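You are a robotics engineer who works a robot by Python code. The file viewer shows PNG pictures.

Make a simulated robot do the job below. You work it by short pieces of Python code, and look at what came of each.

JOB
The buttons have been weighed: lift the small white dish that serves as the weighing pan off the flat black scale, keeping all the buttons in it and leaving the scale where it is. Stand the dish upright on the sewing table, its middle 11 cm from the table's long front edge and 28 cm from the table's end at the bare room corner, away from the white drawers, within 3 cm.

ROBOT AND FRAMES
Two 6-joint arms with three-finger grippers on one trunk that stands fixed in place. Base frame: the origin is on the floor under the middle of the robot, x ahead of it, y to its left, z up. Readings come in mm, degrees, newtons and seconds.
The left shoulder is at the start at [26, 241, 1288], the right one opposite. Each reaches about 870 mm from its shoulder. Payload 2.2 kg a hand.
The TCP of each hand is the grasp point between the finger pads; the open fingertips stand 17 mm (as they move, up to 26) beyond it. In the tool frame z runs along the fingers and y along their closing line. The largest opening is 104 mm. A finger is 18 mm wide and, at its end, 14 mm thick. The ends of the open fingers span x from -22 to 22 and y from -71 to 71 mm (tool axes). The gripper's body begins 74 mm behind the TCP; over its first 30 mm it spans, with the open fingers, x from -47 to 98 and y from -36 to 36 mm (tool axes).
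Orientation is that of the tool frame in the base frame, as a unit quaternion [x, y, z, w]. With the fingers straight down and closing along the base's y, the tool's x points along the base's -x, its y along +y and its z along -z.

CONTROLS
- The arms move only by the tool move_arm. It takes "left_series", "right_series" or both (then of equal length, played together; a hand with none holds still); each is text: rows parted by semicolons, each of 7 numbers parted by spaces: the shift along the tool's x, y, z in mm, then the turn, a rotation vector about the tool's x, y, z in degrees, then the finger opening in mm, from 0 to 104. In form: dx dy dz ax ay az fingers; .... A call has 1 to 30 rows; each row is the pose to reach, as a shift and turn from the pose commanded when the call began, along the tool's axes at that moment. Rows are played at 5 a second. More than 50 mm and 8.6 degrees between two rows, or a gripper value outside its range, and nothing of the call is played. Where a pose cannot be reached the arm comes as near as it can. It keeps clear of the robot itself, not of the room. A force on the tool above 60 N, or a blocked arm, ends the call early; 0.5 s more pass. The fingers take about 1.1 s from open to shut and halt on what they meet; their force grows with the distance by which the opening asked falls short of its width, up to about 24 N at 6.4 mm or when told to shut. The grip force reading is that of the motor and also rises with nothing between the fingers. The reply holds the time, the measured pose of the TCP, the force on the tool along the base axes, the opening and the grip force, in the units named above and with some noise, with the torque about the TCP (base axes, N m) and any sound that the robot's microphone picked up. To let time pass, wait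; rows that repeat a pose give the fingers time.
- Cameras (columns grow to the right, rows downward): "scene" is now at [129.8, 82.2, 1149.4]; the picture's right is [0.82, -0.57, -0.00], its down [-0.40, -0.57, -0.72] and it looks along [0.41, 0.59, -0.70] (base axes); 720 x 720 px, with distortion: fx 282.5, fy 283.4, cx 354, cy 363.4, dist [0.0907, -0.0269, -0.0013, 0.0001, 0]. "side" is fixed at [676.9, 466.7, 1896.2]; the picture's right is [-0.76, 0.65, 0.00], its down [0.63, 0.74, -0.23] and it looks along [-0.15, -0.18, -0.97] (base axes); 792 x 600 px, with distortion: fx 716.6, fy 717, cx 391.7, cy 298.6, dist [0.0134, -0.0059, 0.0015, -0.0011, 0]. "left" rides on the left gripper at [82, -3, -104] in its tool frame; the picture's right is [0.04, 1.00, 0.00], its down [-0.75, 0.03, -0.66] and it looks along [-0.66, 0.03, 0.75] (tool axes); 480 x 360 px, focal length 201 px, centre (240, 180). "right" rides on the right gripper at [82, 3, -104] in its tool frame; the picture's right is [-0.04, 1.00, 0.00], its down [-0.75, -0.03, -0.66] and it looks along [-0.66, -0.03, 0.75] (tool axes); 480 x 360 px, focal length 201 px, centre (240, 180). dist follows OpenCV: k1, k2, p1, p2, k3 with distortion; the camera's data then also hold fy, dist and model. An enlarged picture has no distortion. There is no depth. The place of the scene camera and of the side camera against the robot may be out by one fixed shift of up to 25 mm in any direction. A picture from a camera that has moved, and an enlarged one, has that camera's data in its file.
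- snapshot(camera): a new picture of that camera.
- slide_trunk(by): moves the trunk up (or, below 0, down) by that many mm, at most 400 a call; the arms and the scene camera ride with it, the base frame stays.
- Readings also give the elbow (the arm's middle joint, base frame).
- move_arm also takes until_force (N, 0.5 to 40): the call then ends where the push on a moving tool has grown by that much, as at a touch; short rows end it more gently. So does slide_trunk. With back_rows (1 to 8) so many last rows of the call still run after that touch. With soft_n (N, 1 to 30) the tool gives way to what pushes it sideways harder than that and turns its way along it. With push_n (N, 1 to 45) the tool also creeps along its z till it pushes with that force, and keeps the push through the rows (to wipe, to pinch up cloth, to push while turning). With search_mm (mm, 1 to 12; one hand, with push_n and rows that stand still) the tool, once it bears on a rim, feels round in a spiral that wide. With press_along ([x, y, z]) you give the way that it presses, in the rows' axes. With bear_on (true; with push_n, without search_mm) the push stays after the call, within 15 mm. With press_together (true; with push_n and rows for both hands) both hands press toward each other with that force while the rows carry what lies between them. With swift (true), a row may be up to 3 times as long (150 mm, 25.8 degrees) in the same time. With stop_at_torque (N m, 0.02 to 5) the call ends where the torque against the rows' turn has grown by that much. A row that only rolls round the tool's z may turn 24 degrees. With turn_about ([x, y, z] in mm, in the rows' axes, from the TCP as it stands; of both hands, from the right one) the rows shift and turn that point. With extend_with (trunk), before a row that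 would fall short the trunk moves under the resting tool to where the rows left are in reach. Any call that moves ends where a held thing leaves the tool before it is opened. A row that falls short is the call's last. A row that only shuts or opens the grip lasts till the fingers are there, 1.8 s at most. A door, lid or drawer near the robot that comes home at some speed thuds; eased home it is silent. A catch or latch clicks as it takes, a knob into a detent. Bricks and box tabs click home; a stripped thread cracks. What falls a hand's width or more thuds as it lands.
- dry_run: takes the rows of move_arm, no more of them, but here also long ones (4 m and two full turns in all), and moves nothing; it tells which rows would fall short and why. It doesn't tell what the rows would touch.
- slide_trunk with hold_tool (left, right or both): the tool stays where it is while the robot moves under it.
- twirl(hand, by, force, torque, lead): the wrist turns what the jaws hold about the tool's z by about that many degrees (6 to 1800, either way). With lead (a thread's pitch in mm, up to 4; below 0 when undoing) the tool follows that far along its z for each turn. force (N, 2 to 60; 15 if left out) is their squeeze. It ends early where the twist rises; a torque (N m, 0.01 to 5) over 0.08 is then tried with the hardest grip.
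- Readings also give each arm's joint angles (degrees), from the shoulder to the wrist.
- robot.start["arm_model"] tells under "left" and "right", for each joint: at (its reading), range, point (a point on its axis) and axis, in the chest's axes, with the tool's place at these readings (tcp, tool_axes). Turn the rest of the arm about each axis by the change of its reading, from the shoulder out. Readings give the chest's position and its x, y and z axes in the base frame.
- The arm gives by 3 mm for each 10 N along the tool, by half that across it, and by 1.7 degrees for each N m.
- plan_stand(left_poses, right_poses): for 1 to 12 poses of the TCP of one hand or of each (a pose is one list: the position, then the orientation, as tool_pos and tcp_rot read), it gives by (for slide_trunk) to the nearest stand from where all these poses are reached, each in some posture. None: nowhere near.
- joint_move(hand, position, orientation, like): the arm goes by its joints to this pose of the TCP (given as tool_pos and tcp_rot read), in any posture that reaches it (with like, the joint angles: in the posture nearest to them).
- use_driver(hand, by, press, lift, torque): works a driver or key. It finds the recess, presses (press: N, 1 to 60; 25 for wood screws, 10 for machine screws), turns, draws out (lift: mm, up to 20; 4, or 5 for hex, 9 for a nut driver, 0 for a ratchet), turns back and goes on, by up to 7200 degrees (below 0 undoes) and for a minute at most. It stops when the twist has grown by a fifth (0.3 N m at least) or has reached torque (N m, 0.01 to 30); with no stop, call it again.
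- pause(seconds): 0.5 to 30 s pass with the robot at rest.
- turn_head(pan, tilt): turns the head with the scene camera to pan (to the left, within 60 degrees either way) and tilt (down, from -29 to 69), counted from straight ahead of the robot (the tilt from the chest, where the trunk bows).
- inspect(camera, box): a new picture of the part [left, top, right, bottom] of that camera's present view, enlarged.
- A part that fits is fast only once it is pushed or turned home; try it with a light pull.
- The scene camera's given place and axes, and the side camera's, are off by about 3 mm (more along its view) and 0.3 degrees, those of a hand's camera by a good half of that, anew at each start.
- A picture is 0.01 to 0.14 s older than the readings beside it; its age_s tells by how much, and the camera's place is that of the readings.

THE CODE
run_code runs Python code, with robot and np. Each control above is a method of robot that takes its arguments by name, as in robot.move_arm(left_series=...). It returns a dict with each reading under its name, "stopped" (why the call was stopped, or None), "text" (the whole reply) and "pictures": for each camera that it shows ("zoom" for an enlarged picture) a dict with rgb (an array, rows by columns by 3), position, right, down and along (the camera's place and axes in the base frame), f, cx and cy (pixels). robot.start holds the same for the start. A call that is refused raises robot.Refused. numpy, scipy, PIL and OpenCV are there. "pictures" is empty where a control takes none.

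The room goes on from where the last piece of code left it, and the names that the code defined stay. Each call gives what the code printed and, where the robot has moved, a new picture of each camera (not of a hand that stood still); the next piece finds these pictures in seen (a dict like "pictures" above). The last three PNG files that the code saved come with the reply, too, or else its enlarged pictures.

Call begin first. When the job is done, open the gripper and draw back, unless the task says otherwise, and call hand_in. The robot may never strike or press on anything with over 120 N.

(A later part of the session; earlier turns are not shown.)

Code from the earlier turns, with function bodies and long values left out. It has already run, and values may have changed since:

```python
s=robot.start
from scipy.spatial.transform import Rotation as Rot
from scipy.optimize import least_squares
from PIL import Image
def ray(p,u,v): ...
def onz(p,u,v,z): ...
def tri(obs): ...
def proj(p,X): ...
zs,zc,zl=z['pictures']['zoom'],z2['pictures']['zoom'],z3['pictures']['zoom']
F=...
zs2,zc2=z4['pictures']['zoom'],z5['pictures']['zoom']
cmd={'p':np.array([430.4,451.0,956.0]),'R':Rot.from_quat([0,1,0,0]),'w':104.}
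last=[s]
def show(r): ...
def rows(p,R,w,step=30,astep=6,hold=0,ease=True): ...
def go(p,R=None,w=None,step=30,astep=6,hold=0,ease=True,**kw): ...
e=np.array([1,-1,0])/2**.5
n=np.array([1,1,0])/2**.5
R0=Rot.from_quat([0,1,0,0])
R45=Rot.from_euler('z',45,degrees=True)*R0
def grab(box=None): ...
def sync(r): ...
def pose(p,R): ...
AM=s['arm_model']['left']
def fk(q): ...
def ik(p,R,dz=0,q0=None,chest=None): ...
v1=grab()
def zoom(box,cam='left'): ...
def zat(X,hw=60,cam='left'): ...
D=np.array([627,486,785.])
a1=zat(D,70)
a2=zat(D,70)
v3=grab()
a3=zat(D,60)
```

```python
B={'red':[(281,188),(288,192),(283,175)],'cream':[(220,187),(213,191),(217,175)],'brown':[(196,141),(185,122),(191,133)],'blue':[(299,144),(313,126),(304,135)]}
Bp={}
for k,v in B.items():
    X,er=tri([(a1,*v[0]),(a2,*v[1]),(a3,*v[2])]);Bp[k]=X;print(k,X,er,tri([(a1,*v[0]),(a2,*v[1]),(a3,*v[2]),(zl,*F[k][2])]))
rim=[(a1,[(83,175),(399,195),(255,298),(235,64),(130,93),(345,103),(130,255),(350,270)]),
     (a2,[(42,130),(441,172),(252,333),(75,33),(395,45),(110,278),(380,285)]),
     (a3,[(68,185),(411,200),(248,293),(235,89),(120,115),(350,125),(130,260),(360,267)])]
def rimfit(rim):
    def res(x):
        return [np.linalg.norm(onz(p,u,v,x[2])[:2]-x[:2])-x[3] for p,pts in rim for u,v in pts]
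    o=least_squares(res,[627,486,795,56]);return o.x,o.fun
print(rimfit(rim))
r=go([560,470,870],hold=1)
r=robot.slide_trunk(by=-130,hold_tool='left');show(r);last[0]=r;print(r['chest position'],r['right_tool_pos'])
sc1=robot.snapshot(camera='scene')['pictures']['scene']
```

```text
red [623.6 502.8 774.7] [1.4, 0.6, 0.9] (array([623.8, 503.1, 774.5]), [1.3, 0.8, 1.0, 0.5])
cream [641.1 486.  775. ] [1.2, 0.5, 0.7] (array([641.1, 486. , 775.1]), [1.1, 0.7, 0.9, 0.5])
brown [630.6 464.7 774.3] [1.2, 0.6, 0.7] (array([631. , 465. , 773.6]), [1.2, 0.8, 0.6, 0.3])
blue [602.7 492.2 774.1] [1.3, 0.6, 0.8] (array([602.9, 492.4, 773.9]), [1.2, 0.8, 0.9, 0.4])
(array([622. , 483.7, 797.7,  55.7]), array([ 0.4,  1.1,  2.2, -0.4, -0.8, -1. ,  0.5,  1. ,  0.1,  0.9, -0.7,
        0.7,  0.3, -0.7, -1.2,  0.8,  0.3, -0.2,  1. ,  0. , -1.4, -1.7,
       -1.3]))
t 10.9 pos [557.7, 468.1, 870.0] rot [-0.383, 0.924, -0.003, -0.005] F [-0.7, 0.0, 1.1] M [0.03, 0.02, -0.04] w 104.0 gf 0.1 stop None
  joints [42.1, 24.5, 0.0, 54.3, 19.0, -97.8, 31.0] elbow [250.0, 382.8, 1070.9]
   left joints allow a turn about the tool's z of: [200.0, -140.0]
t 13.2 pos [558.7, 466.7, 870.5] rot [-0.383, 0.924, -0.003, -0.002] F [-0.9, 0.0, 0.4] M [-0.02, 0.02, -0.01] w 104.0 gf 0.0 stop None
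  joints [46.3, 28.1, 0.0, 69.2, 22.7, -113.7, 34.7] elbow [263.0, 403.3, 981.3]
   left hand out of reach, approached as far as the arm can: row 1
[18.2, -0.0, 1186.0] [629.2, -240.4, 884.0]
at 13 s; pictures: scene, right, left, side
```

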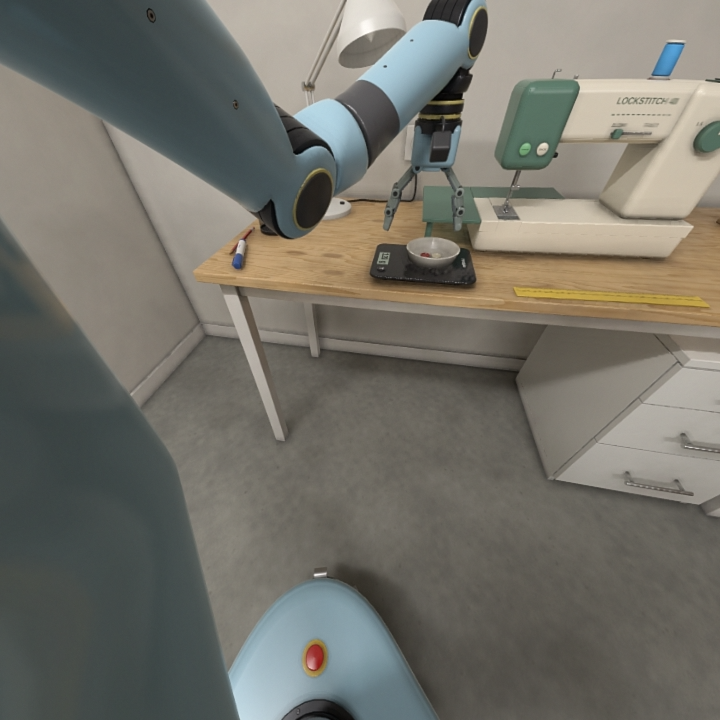

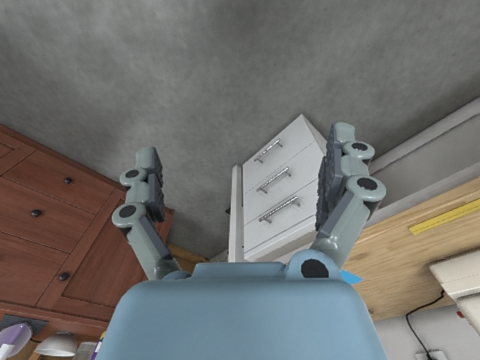

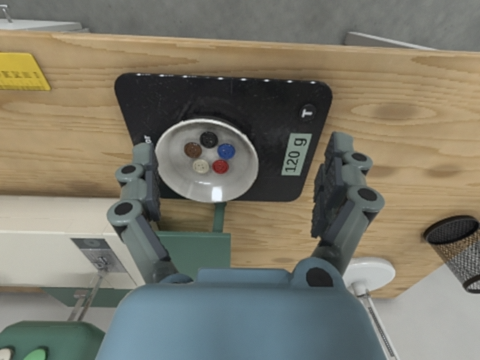

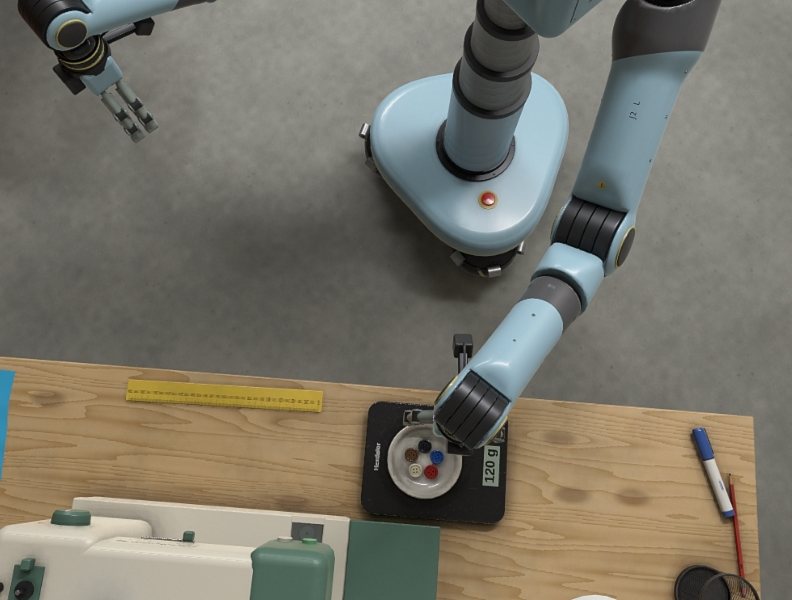

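```python
cmd['p']=np.array(last[0]['left_tool_pos'])
pz=zoom([395,220,471,296],'scene')
def ikc(p,R): return ik(np.array(p,float),R,chest=last[0])
for p in ([480,560,850],[400,640,850],[330,660,850],[300,690,860]): print(p,ikc(p,R45))
```

```text
[480, 560, 850] (array([  32.4,   44.9,    0. ,   75.6,   40.7, -108. ,   34.3]), 0.0, array([180.6, 483.4, 986.3]))
[400, 640, 850] (array([ 14.5,  64.8,   0. ,  77.6,  63.2, -95.3,  33.7]), 0.0, array([  94.8,  551.4, 1046.8]))
[330, 660, 850] (array([-18.2,  90. ,   0. ,  80.6,  94.2, -71.9,  34.7]), 14.1, array([  65.8,  584.2, 1173.6]))
[300, 690, 860] (array([-18. ,  90. ,   0. ,  72.7,  97.5, -76.2,  26.3]), 27.2, array([  65.9,  584.2, 1173.6]))
at 13 s; pictures: 040_zoom.png
```

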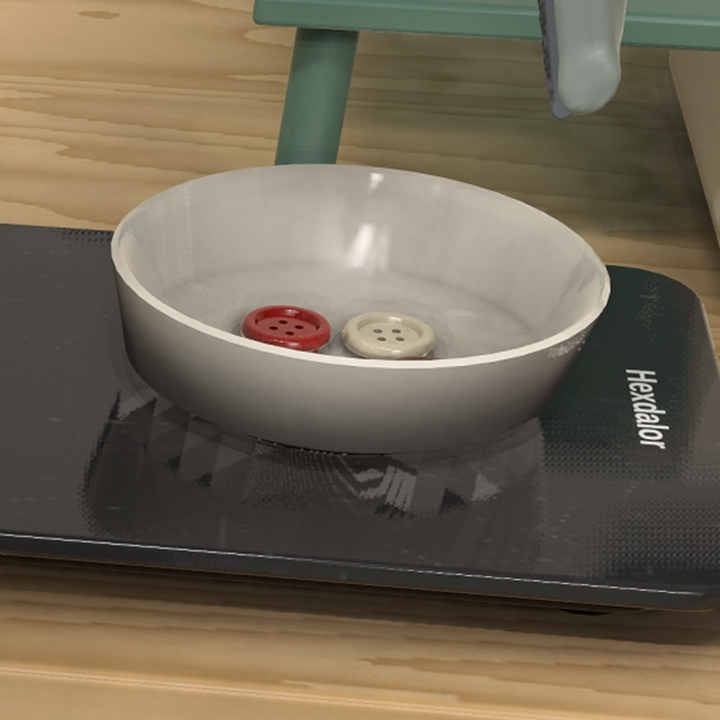

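```python
pts=[(111,247),(610,288),(340,164),(380,367),(200,178),(500,193),(200,335),(540,348),(140,205),(575,235)]
o=least_squares(lambda x:[np.linalg.norm(onz(pz,u,v,x[2])[:2]-x[:2])-55.7 for u,v in pts],[622,484,798]);c=o.x;print(c,o.fun)
# silhouette: for each ray the radius as function of depth below the rim
for uv in [(118,300),(122,330),(130,360),(160,392),(250,435),(350,453),(450,447),(535,418),(560,385),(585,340)]:
    print(uv,[round(float(np.linalg.norm(onz(pz,*uv,c[2]-d)[:2]-c[:2])),1) for d in (0,5,10,15,20,25,30,35)])
print('T',tri([(zl,308,77),(v1,304,139),(v3,297,189),(seen['left'],307,113)]))
```

```text
[621.5 489.4 793. ] [-0.7 -0.2  1.2 -0.  -0.3  0.9  1.6 -0.6 -1.1 -1. ]
(118, 300) [60.7, 55.4, 52.4, 52.0, 54.3, 58.9, 65.5, 73.4]
(122, 330) [68.8, 61.4, 55.4, 51.5, 50.0, 51.2, 54.9, 60.6]
(130, 360) [78.0, 69.3, 61.5, 54.9, 50.1, 47.5, 47.6, 50.3]
(160, 392) [86.3, 76.6, 67.3, 58.7, 51.0, 44.7, 40.6, 39.2]
(250, 435) [95.1, 84.6, 74.1, 63.6, 53.3, 43.2, 33.6, 24.9]
(350, 453) [97.0, 86.3, 75.6, 65.0, 54.3, 43.8, 33.2, 22.9]
(450, 447) [92.3, 82.0, 72.0, 62.2, 52.9, 44.2, 36.7, 31.4]
(535, 418) [82.1, 73.1, 64.8, 57.5, 51.6, 47.8, 46.4, 47.6]
(560, 385) [70.7, 63.0, 56.7, 52.3, 50.1, 50.6, 53.7, 58.9]
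(585, 340) [58.7, 54.6, 52.9, 53.9, 57.6, 63.3, 70.7, 79.2]
T (array([509.2, 518.7, 768.2]), [0.5, 0.7, 0.8, 0.5])
at 13 s; pictures: none, as the robot has not moved
```

```python
R100=Rot.from_euler('z',105,degrees=True)*R0
for p in ([520,520,860],[440,590,860],[400,670,840]): print(p,ikc(p,R100))
r=go([520,520,860],R45,hold=0)
r=go([440,590,860],R100,hold=2);w1=grab();C0=np.array([183,773,750.]);c1=zat(C0,60)
r=go([390,690,840],R100,hold=2);w2=grab();c2=zat(C0,60)
Image.fromarray(w1['rgb']).save('w1.png');Image.fromarray(c1['rgb']).save('c1.png');Image.fromarray(c2['rgb']).save('c2.png')
```

```text
[520, 520, 860] (array([  39.9,   36.6,    0. ,   72.4,   31.2, -111.5,   93.8]), 0.0, array([224.6, 445.7, 980.4]))
[440, 590, 860] (array([  24.4,   54.7,    0. ,   80.1,   52.2, -104.7,   96.7]), 0.0, array([ 135.7,  521.2, 1010.1]))
[400, 670, 840] (array([ 18.6,  62.8,   0. ,  69.5,  59.6, -94.8,  86.8]), 0.0, array([ 107.2,  546.1, 1040.8]))
t 14.3 pos [520.0, 520.2, 857.5] rot [-0.382, 0.924, -0.004, -0.001] F [0.5, 0.7, 0.2] M [0.0, -0.01, 0.0] w 104.0 gf 0.0 stop None
  joints [39.6, 36.9, 0.0, 72.3, 31.9, -111.2, 33.9] elbow [220.3, 447.7, 979.8]
   left joints allow a turn about the tool's z of: [200.0, -130.0]
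t 18.0 pos [439.7, 593.7, 860.6] rot [0.793, -0.609, 0.002, 0.001] F [0.1, -0.1, -0.5] M [-0.01, -0.04, 0.0] w 104.0 gf 0.1 stop None
  joints [24.5, 54.9, 0.0, 79.7, 52.4, -104.5, 96.2] elbow [136.1, 524.1, 1012.0]
   left joints allow a turn about the tool's z of: [260.0, -70.0]
t 19.7 pos [389.6, 692.3, 838.9] rot [0.793, -0.609, 0.002, 0.001] F [0.7, 0.6, -0.1] M [0.0, 0.02, 0.01] w 104.0 gf 0.1 stop None
  joints [18.7, 64.0, 0.0, 65.5, 60.7, -93.3, 82.8] elbow [108.5, 549.8, 1046.7]
   left joints allow a turn about the tool's z of: [250.0, -90.0]
at 20 s; pictures: scene, left, side, w1.png, c1.png, c2.png
```

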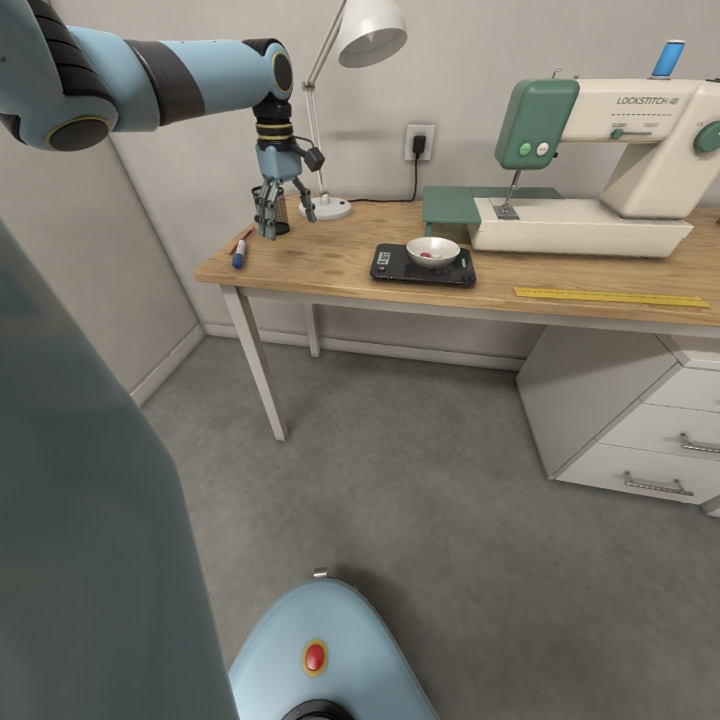

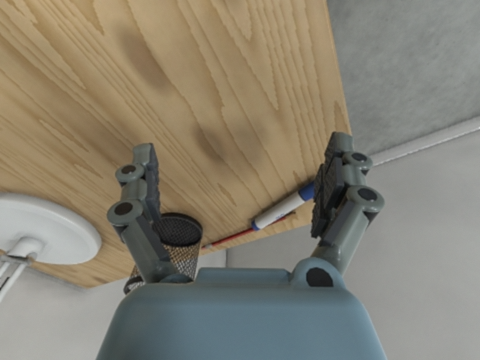

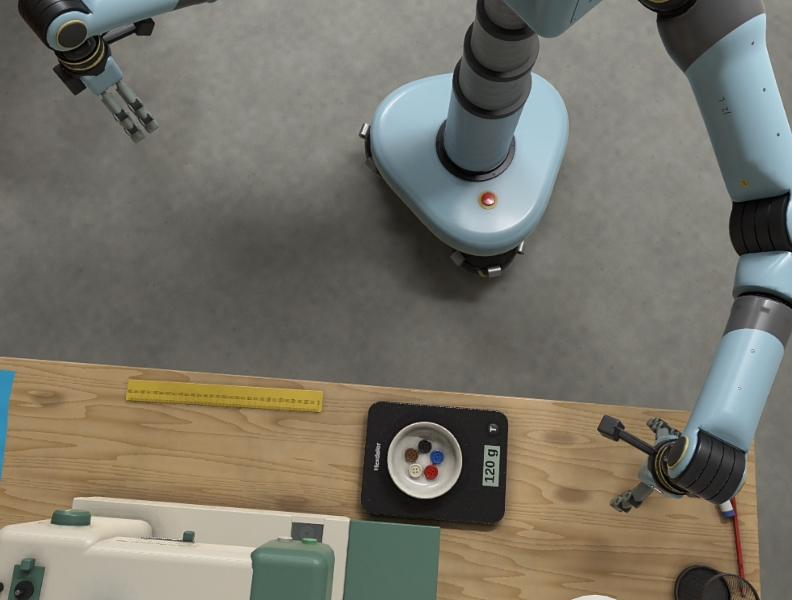

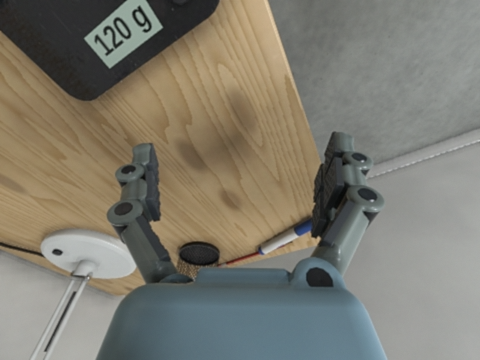

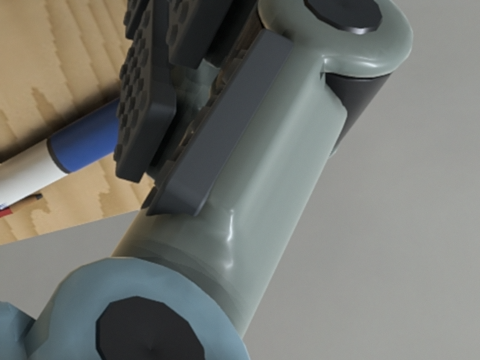

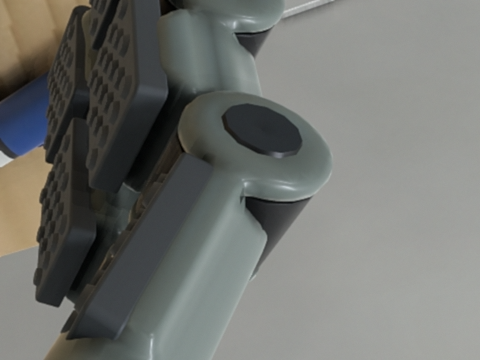

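```python
r=go(cmd['p'],w=22,hold=5);w2=grab();c2=zat(C0,60)
r=go([450,580,860],R100,hold=2);w1=grab();c1=zat(C0,60)
Image.fromarray(w2['rgb']).save('w2.png');Image.fromarray(c1['rgb']).save('c1.png');Image.fromarray(c2['rgb']).save('c2.png')
```

```text
t 21.9 pos [389.8, 692.6, 838.9] rot [0.793, -0.609, 0.001, 0.002] F [-0.1, -0.6, 1.6] M [0.01, 0.03, -0.02] w 22.2 gf 0.1 stop None
  joints [18.6, 64.0, 0.0, 65.7, 60.7, -93.4, 83.0] elbow [107.1, 551.6, 1046.3]
   left joints allow a turn about the tool's z of: [250.0, -90.0]
t 23.8 pos [449.1, 583.4, 859.0] rot [0.793, -0.609, 0.001, 0.002] F [-0.3, 0.3, 0.3] M [0.03, -0.02, -0.01] w 22.2 gf 0.1 stop None
  joints [26.3, 52.6, 0.0, 79.4, 49.9, -105.8, 96.1] elbow [143.6, 515.7, 1001.3]
   left joints allow a turn about the tool's z of: [260.0, -70.0]
at 24 s; pictures: scene, left, side, w2.png, c1.png, c2.png
```

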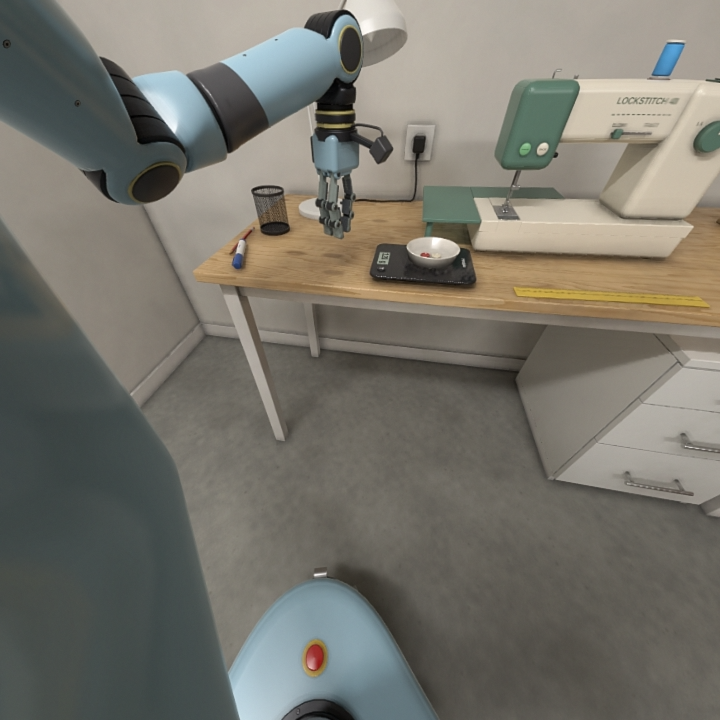

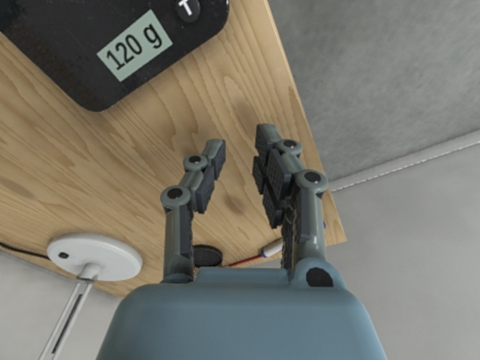

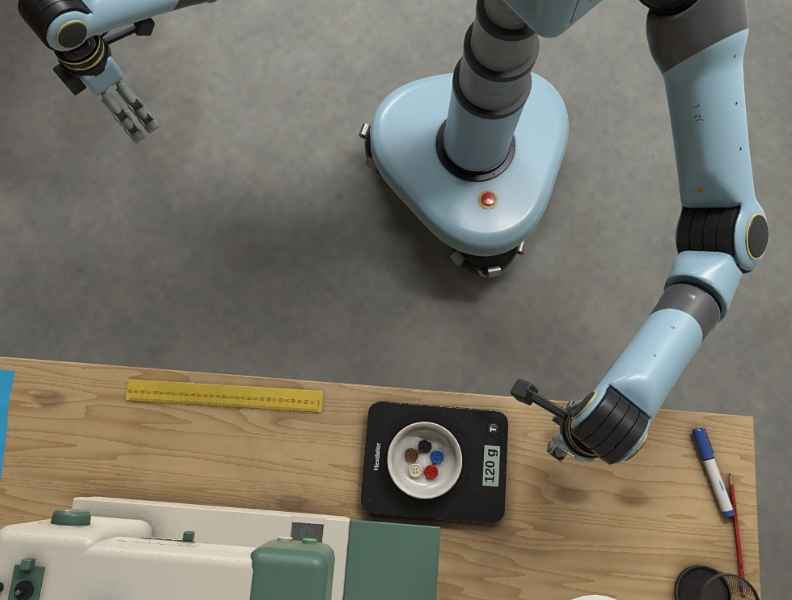

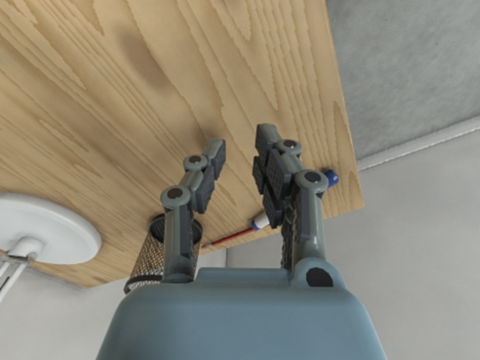

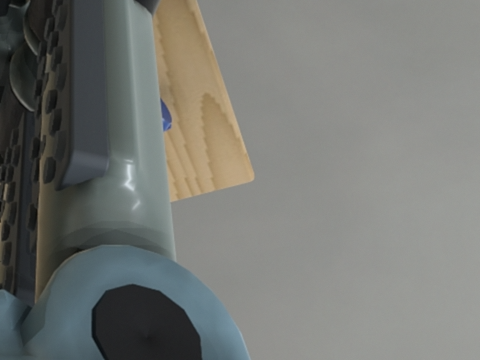

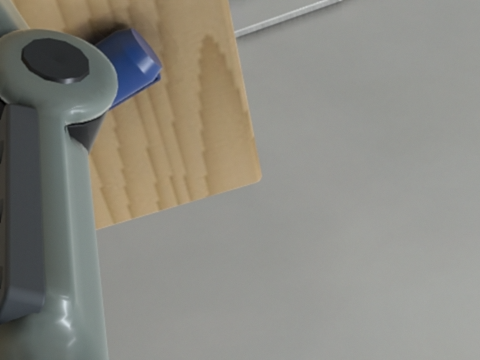

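```python
print(tri([(c1,255,181),(c2,262,181)]))
print(tri([(c1,255,181),(c2,262,181),(zs2,688,122)]))
for zt in (745,750,755):
    print(zt,onz(c1,255,181,zt),onz(c2,262,181,zt))
    for p,uv in [(w2,(326,0)),(w1,(267,0)),(v1,(0,68)),(v1,(479,86)),(v3,(0,124)),(v3,(479,140))]:
        X=onz(p,*uv,zt);print('   front n',round(X@n,1),'e',round(X@e,1))
    for p,uv in [(w2,(200,254)),(w2,(90,287)),(w2,(330,217))]:
        X=onz(p,*uv,zt);print('   end e',round(X@e,1),'n',round(X@n,1))
# side camera against the hand camera
for k in Bp: print(k,onz(zs,*F[k][0],Bp[k][2])-Bp[k])
print(onz(zs2,688,122,750))
# fingertip
Rm=Rot.from_quat(last[0]['left_tcp_rot']);pm=np.array(last[0]['left_tool_pos'])
for uv,x in [((217,139),9),((266,124),22)]:
    o,d=ray(w1,*uv);o=Rm.inv().apply(o-pm);d=Rm.inv().apply(d);print(o+d*(x-o[0])/d[0])
```

```text
(array([181.5, 767.8, 753.4]), [0.5, 0.5])
(array([185.7, 767.5, 755.2]), [2.3, 2.6, 4.7])
745 [170.8 777.9 745. ] [170.4 774.8 745. ]
   front n 668.2 e -167.8
   front n 671.0 e -32.1
   front n 670.2 e 322.9
   front n 666.6 e -192.6
   front n 663.2 e 336.7
   front n 659.9 e -212.0
   end e -422.6 n 961.9
   end e -424.2 n 1285.1
   end e -426.4 n 718.5
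750 [177.7 771.7 750. ] [176.6 770.7 750. ]
   front n 669.7 e -167.1
   front n 671.5 e -31.9
   front n 668.9 e 317.6
   front n 665.4 e -187.0
   front n 660.6 e 330.4
   front n 657.4 e -205.2
   end e -415.5 n 956.0
   end e -417.1 n 1271.1
   end e -419.2 n 718.7
755 [184.6 765.5 755. ] [182.7 766.7 755. ]
   front n 671.2 e -166.4
   front n 672.0 e -31.8
   front n 667.7 e 312.3
   front n 664.2 e -181.3
   front n 658.0 e 324.2
   front n 654.9 e -198.4
   end e -408.5 n 950.1
   end e -410.0 n 1257.0
   end e -412.0 n 718.9
red [7.5 2.3 0. ]
cream [7.1 1.9 0. ]
brown [ 6.4  1.6 -0. ]
blue [ 6.8  1.8 -0. ]
[186.7 772.3 750. ]
[  9.  -15.6  19.8]
[22.  16.8 18.4]
at 24 s; pictures: none, as the robot has not moved
```

```python
Dc=np.array([622,483.7,797.7]);T=np.array([455.4,649.1,752.])
Rg=R45*Rot.from_euler('x',16,degrees=True);tz=Rg.apply([0,0,1])
G=Dc-54.3*e
print(G,tz*100)
for p in (G-60*tz,G,G+[0,0,40],G+[0,0,40]-235*e,G-235*e-[0,0,15]): print(p,ikc(p,Rg))
r=go(G-60*tz,Rg,w=22,hold=2)
r=go(G-32*tz,Rg,step=15,hold=3)
g1=zoom([160,70,320,190]);g2=zat(G,45,'scene');g3=zat(G,70,'side')
print(rimfit(rim)[0])
```

```text
[583.6 522.1 797.7] [ 19.5 -19.5 -96.1]
[571.9 533.8 855.4] (array([ 46.1,  38.2,   0. ,  57.3,  42.8, -97.4,  27.6]), 0.0, array([ 241.5,  453.3, 1005.7]))
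[583.6 522.1 797.7] (array([ 46.3,  34.1,   0. ,  48.8,  39.3, -89.6,  23.9]), 0.0, array([251.8, 433.6, 995.7]))
[583.6 522.1 837.7] (array([ 47.1,  35.6,   0. ,  54. ,  40.2, -95. ,  26.7]), 0.0, array([ 251.2,  440.8, 1002.7]))
[417.4 688.3 837.7] (array([ 22.2,  63.6,   0. ,  56. ,  73.7, -87.3,  14.8]), 0.0, array([ 114.6,  548.5, 1049.6]))
[417.4 688.3 782.7] (array([ 24.2,  58.1,   0. ,  48.7,  68.7, -83.4,   9.4]), 0.0, array([ 129.3,  532.6, 1025.6]))
t 27.7 pos [571.8, 534.7, 855.1] rot [-0.379, 0.915, -0.132, 0.05] F [0.3, -0.6, 0.0] M [-0.02, 0.01, 0.03] w 22.2 gf 0.0 stop None
  joints [46.7, 38.2, 0.0, 56.1, 42.9, -97.4, 26.9] elbow [243.4, 451.6, 1008.5]
   left joints allow a turn about the tool's z of: [200.0, -140.0]
t 29.0 pos [577.5, 529.0, 827.2] rot [-0.379, 0.915, -0.132, 0.05] F [0.5, -0.3, 0.2] M [-0.01, -0.02, -0.02] w 22.2 gf 0.1 stop None
  joints [46.5, 36.3, 0.0, 52.5, 41.2, -93.8, 25.4] elbow [247.4, 444.6, 1001.5]
   left joints allow a turn about the tool's z of: [190.0, -140.0]
[622.  483.7 797.7  55.7]
at 29 s; pictures: scene, left, side, 062_zoom.png, 064_zoom.png, 066_zoom.png
```

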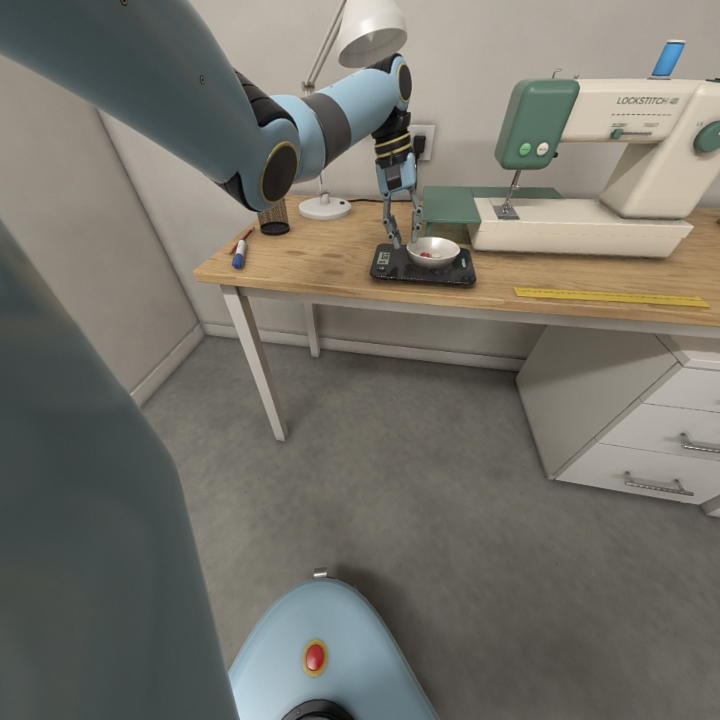

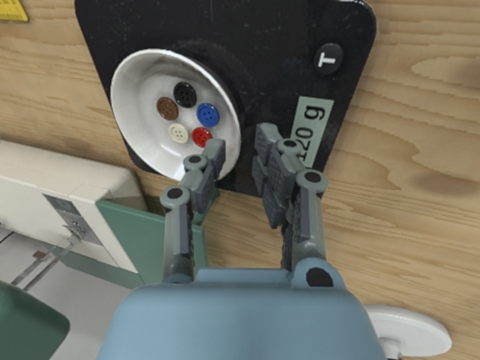

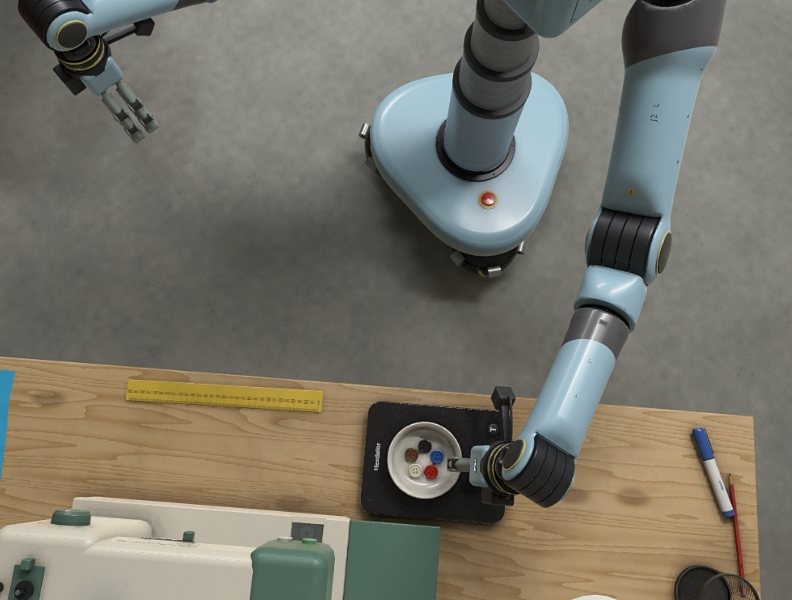

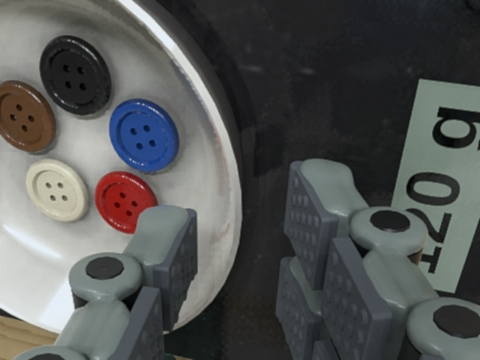

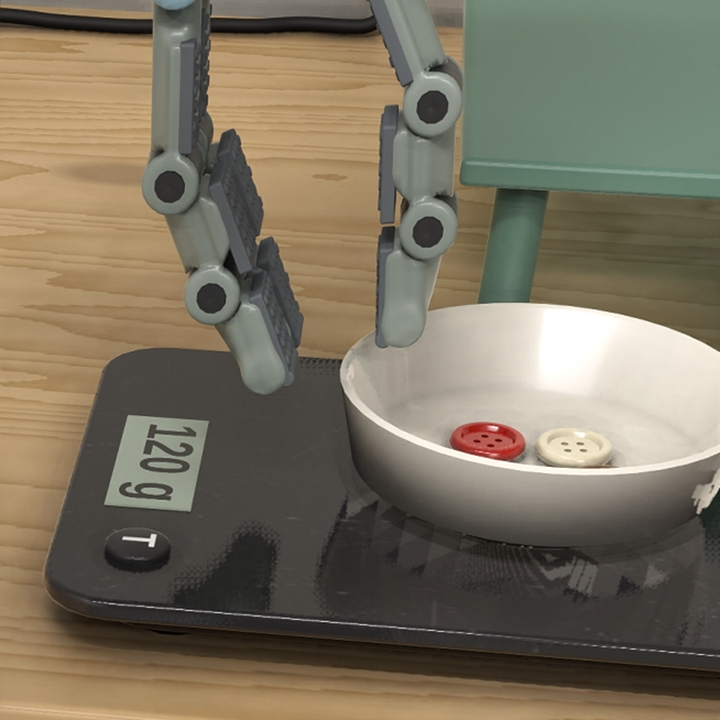

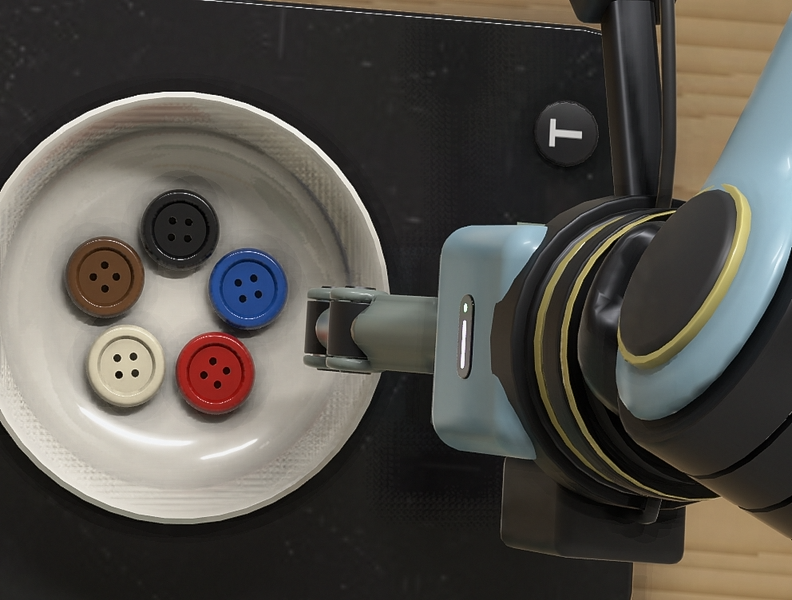

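```python
rim2=rim+[(seen['left'],[(110,95),(152,49),(200,66),(241,135),(225,176),(135,153)]),(g1,[(242,215),(225,120),(165,20),(210,302)])]
print(rimfit(rim2))
r=go(G+1.0*tz,step=4,ease=False,hold=2,until_force=3)
g1=zoom([170,70,320,190]);g2=zat(G,45,'scene')
```

```text
(array([620.9, 483.2, 798.3,  55.8]), array([ 0.4,  0.4,  2.5, -1.2, -1.3, -1.9,  0.9,  0.9, -0. ,  0.2, -0.2,
        0.1, -0.9, -0.2, -1.3,  0.8, -0.4, -0.3,  0.4, -0.2, -2.1, -1.5,
       -1.7,  0.1,  0.9,  1.4,  0.9, -0.4, -0.1,  0.4,  1.4,  2.7, -0.6]))
t 31.5 pos [583.5, 522.7, 797.9] rot [-0.379, 0.915, -0.131, 0.05] F [0.2, 0.7, -0.6] M [0.01, 0.01, 0.02] w 22.2 gf 0.1 stop stopped in row 10 (left hand): the force on the tool changed by as much as was asked; the commanded pose now lies on the row's line, as far along as the tool got
  joints [46.7, 34.2, 0.0, 48.1, 39.4, -89.8, 23.6] elbow [252.7, 434.2, 997.4]
   left joints allow a turn about the tool's z of: [190.0, -140.0]
   stopped in row 10 (left hand): the force on the tool changed by as much as was asked; the commanded pose now lies on the row's line, as far along as the tool got
at 32 s; pictures: scene, left, side, 069_zoom.png, 071_zoom.png
```

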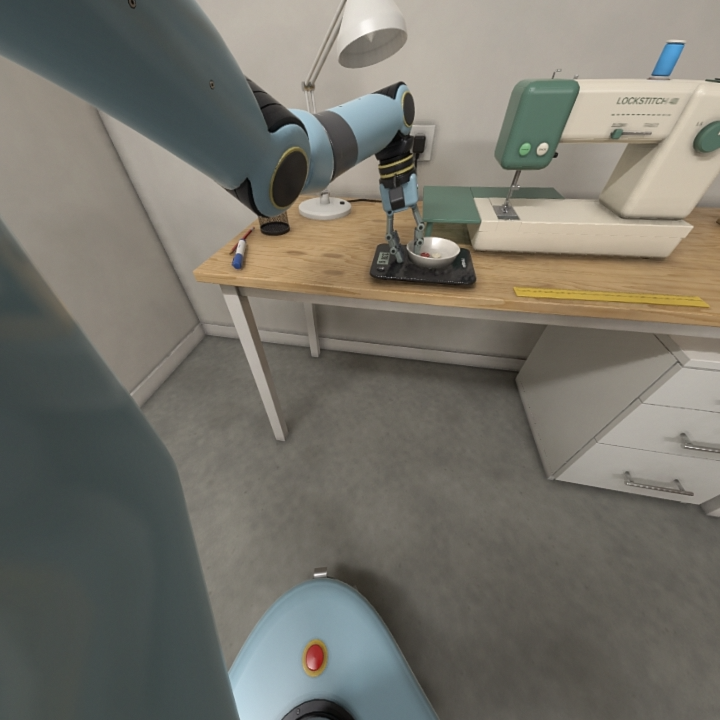

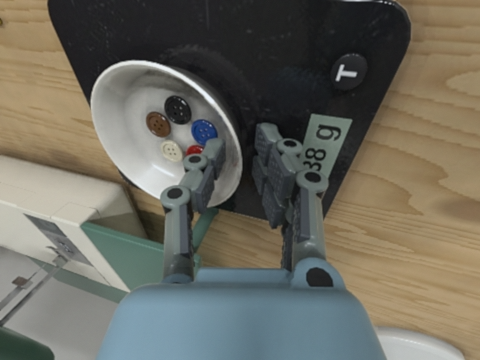

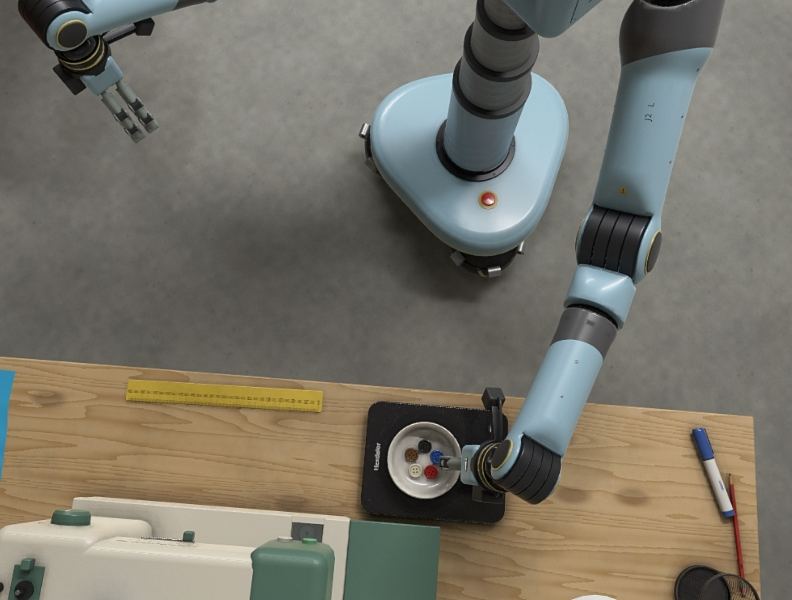

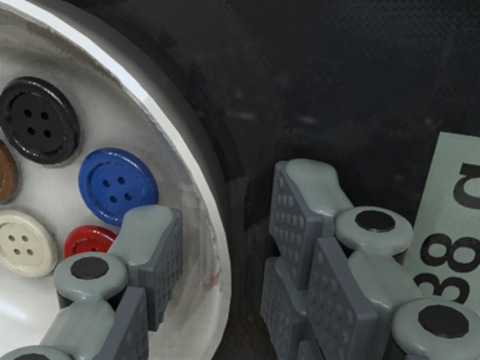

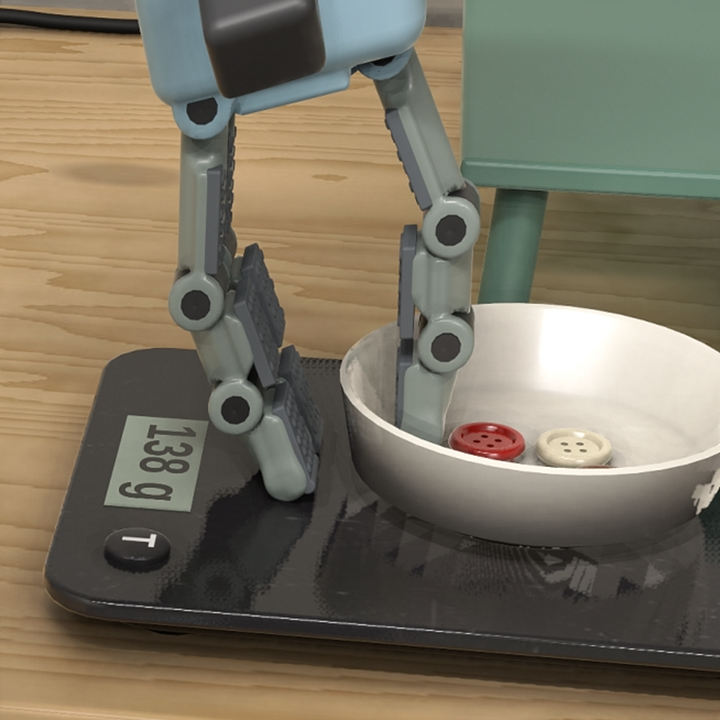

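```python
r=go(G-4*tz-0.5*e,step=3,ease=False,hold=2)
h0=zat(G,45,'scene')
r=go(cmd['p'],w=14,hold=1)
r=go(cmd['p'],w=8,hold=1)
h1=zat(G,45,'scene');h2=zoom([170,70,320,190])
```

```text
t 32.4 pos [582.9, 523.4, 803.8] rot [-0.379, 0.915, -0.132, 0.05] F [-0.1, 0.3, 0.4] M [-0.01, -0.01, 0.01] w 22.2 gf 0.1 stop None
  joints [46.3, 34.5, 0.0, 49.4, 39.9, -90.6, 24.2] elbow [249.9, 436.6, 997.8]
   left joints allow a turn about the tool's z of: [190.0, -140.0]
t 33.2 pos [583.4, 523.5, 804.1] rot [-0.379, 0.915, -0.131, 0.05] F [-0.2, -0.9, 0.7] M [-0.02, 0.02, -0.02] w 14.1 gf 0.0 stop None
  joints [46.5, 34.5, 0.0, 49.2, 39.7, -90.6, 24.1] elbow [252.4, 436.4, 999.6]
   left joints allow a turn about the tool's z of: [190.0, -140.0]
t 34.0 pos [582.7, 523.4, 803.8] rot [-0.379, 0.915, -0.131, 0.05] F [-0.2, 0.1, -1.1] M [0.02, -0.01, 0.01] w 8.4 gf 0.1 stop None
  joints [46.3, 34.5, 0.0, 49.4, 39.8, -90.6, 24.2] elbow [253.8, 436.0, 997.5]
   left joints allow a turn about the tool's z of: [190.0, -140.0]
at 34 s; pictures: scene, left, side, 075_zoom.png, 079_zoom.png, 080_zoom.png
```

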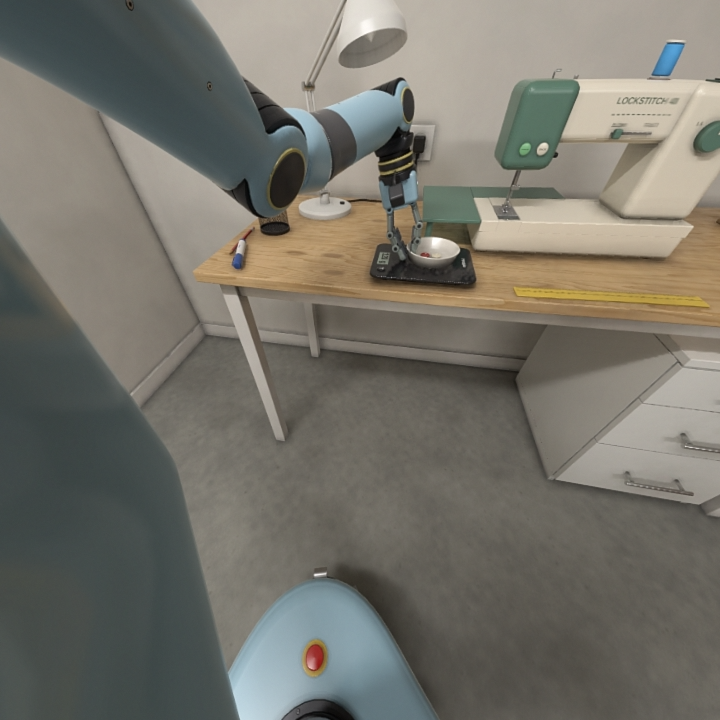

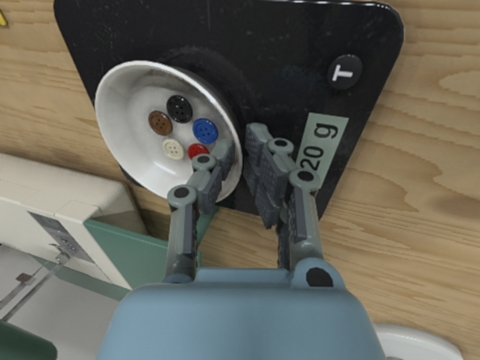

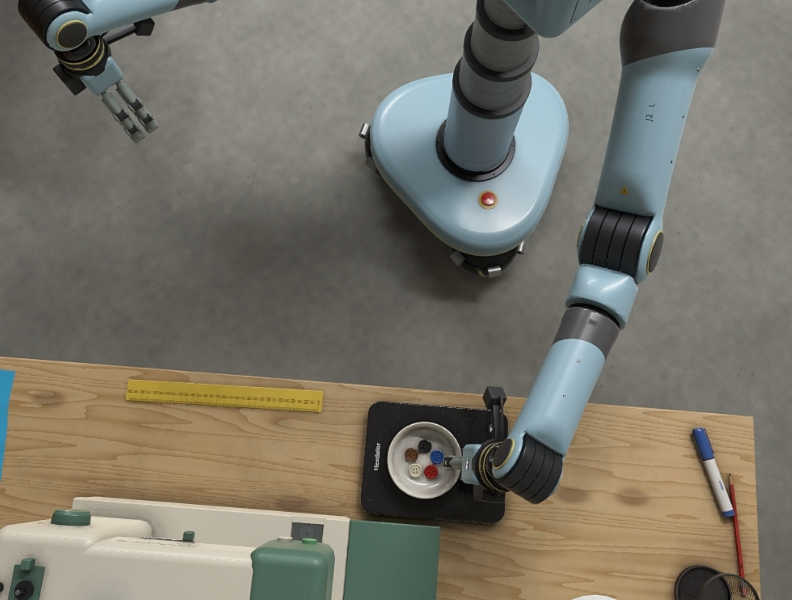

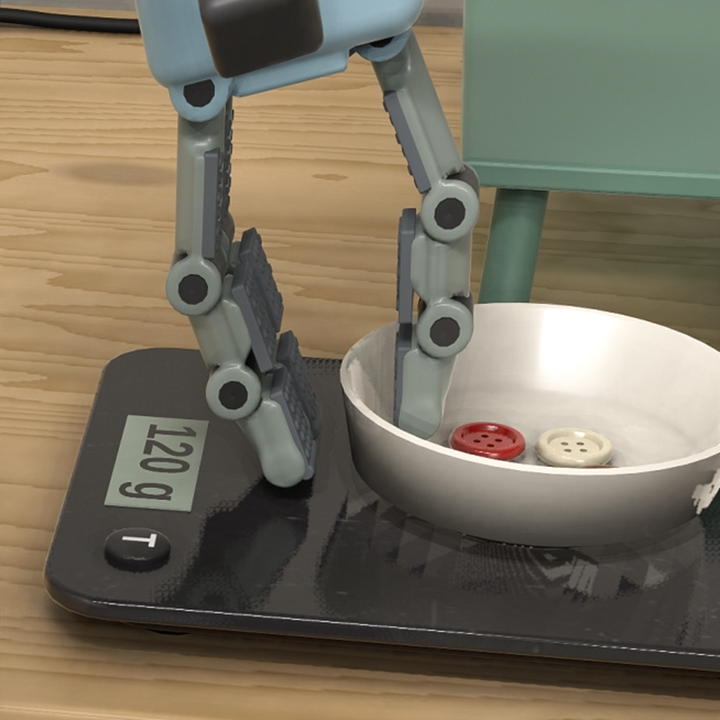

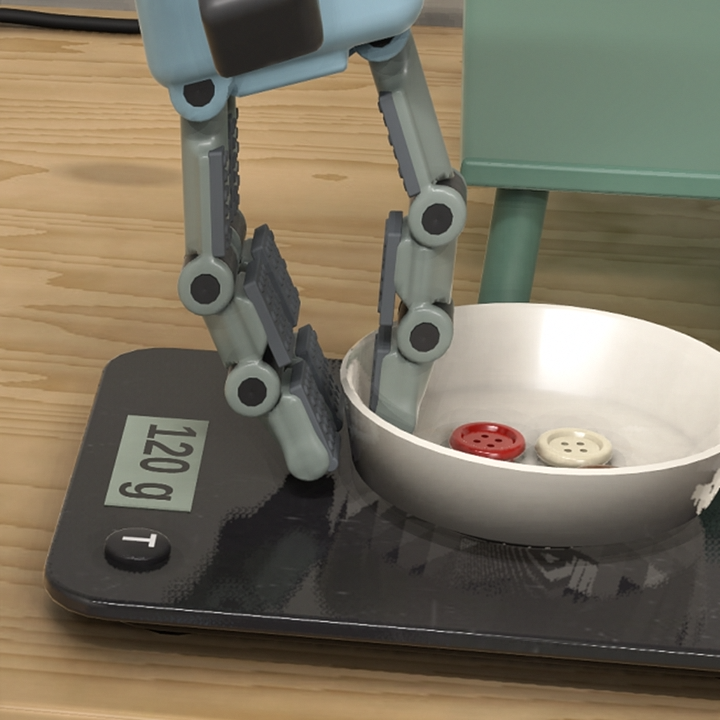

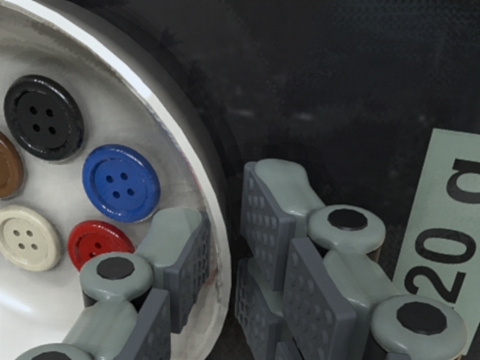

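```python
r=go(cmd['p']+2*tz,step=2,ease=False,hold=2)
h0=zat(G,45,'scene')
r=go(cmd['p'],w=0,hold=4)
h1=zat(G,45,'scene');h2=zoom([170,70,320,190])
```

```text
t 34.9 pos [583.2, 522.3, 800.4] rot [-0.379, 0.915, -0.131, 0.05] F [0.3, -0.1, 0.0] M [0.0, -0.03, 0.01] w 8.4 gf 0.1 stop None
  joints [46.6, 34.3, 0.0, 48.6, 39.6, -90.2, 23.8] elbow [251.1, 435.5, 999.7]
   left joints allow a turn about the tool's z of: [190.0, -140.0]
t 36.5 pos [582.6, 523.5, 800.4] rot [-0.38, 0.914, -0.131, 0.05] F [0.4, 0.6, 0.7] M [-0.04, -0.03, 0.01] w 4.0 gf 21.5 stop None
  joints [46.5, 34.3, 0.0, 48.7, 39.6, -90.2, 23.9] elbow [251.5, 435.2, 996.0]
   left joints allow a turn about the tool's z of: [190.0, -140.0]
at 37 s; pictures: scene, left, side, 084_zoom.png, 087_zoom.png, 088_zoom.png
```

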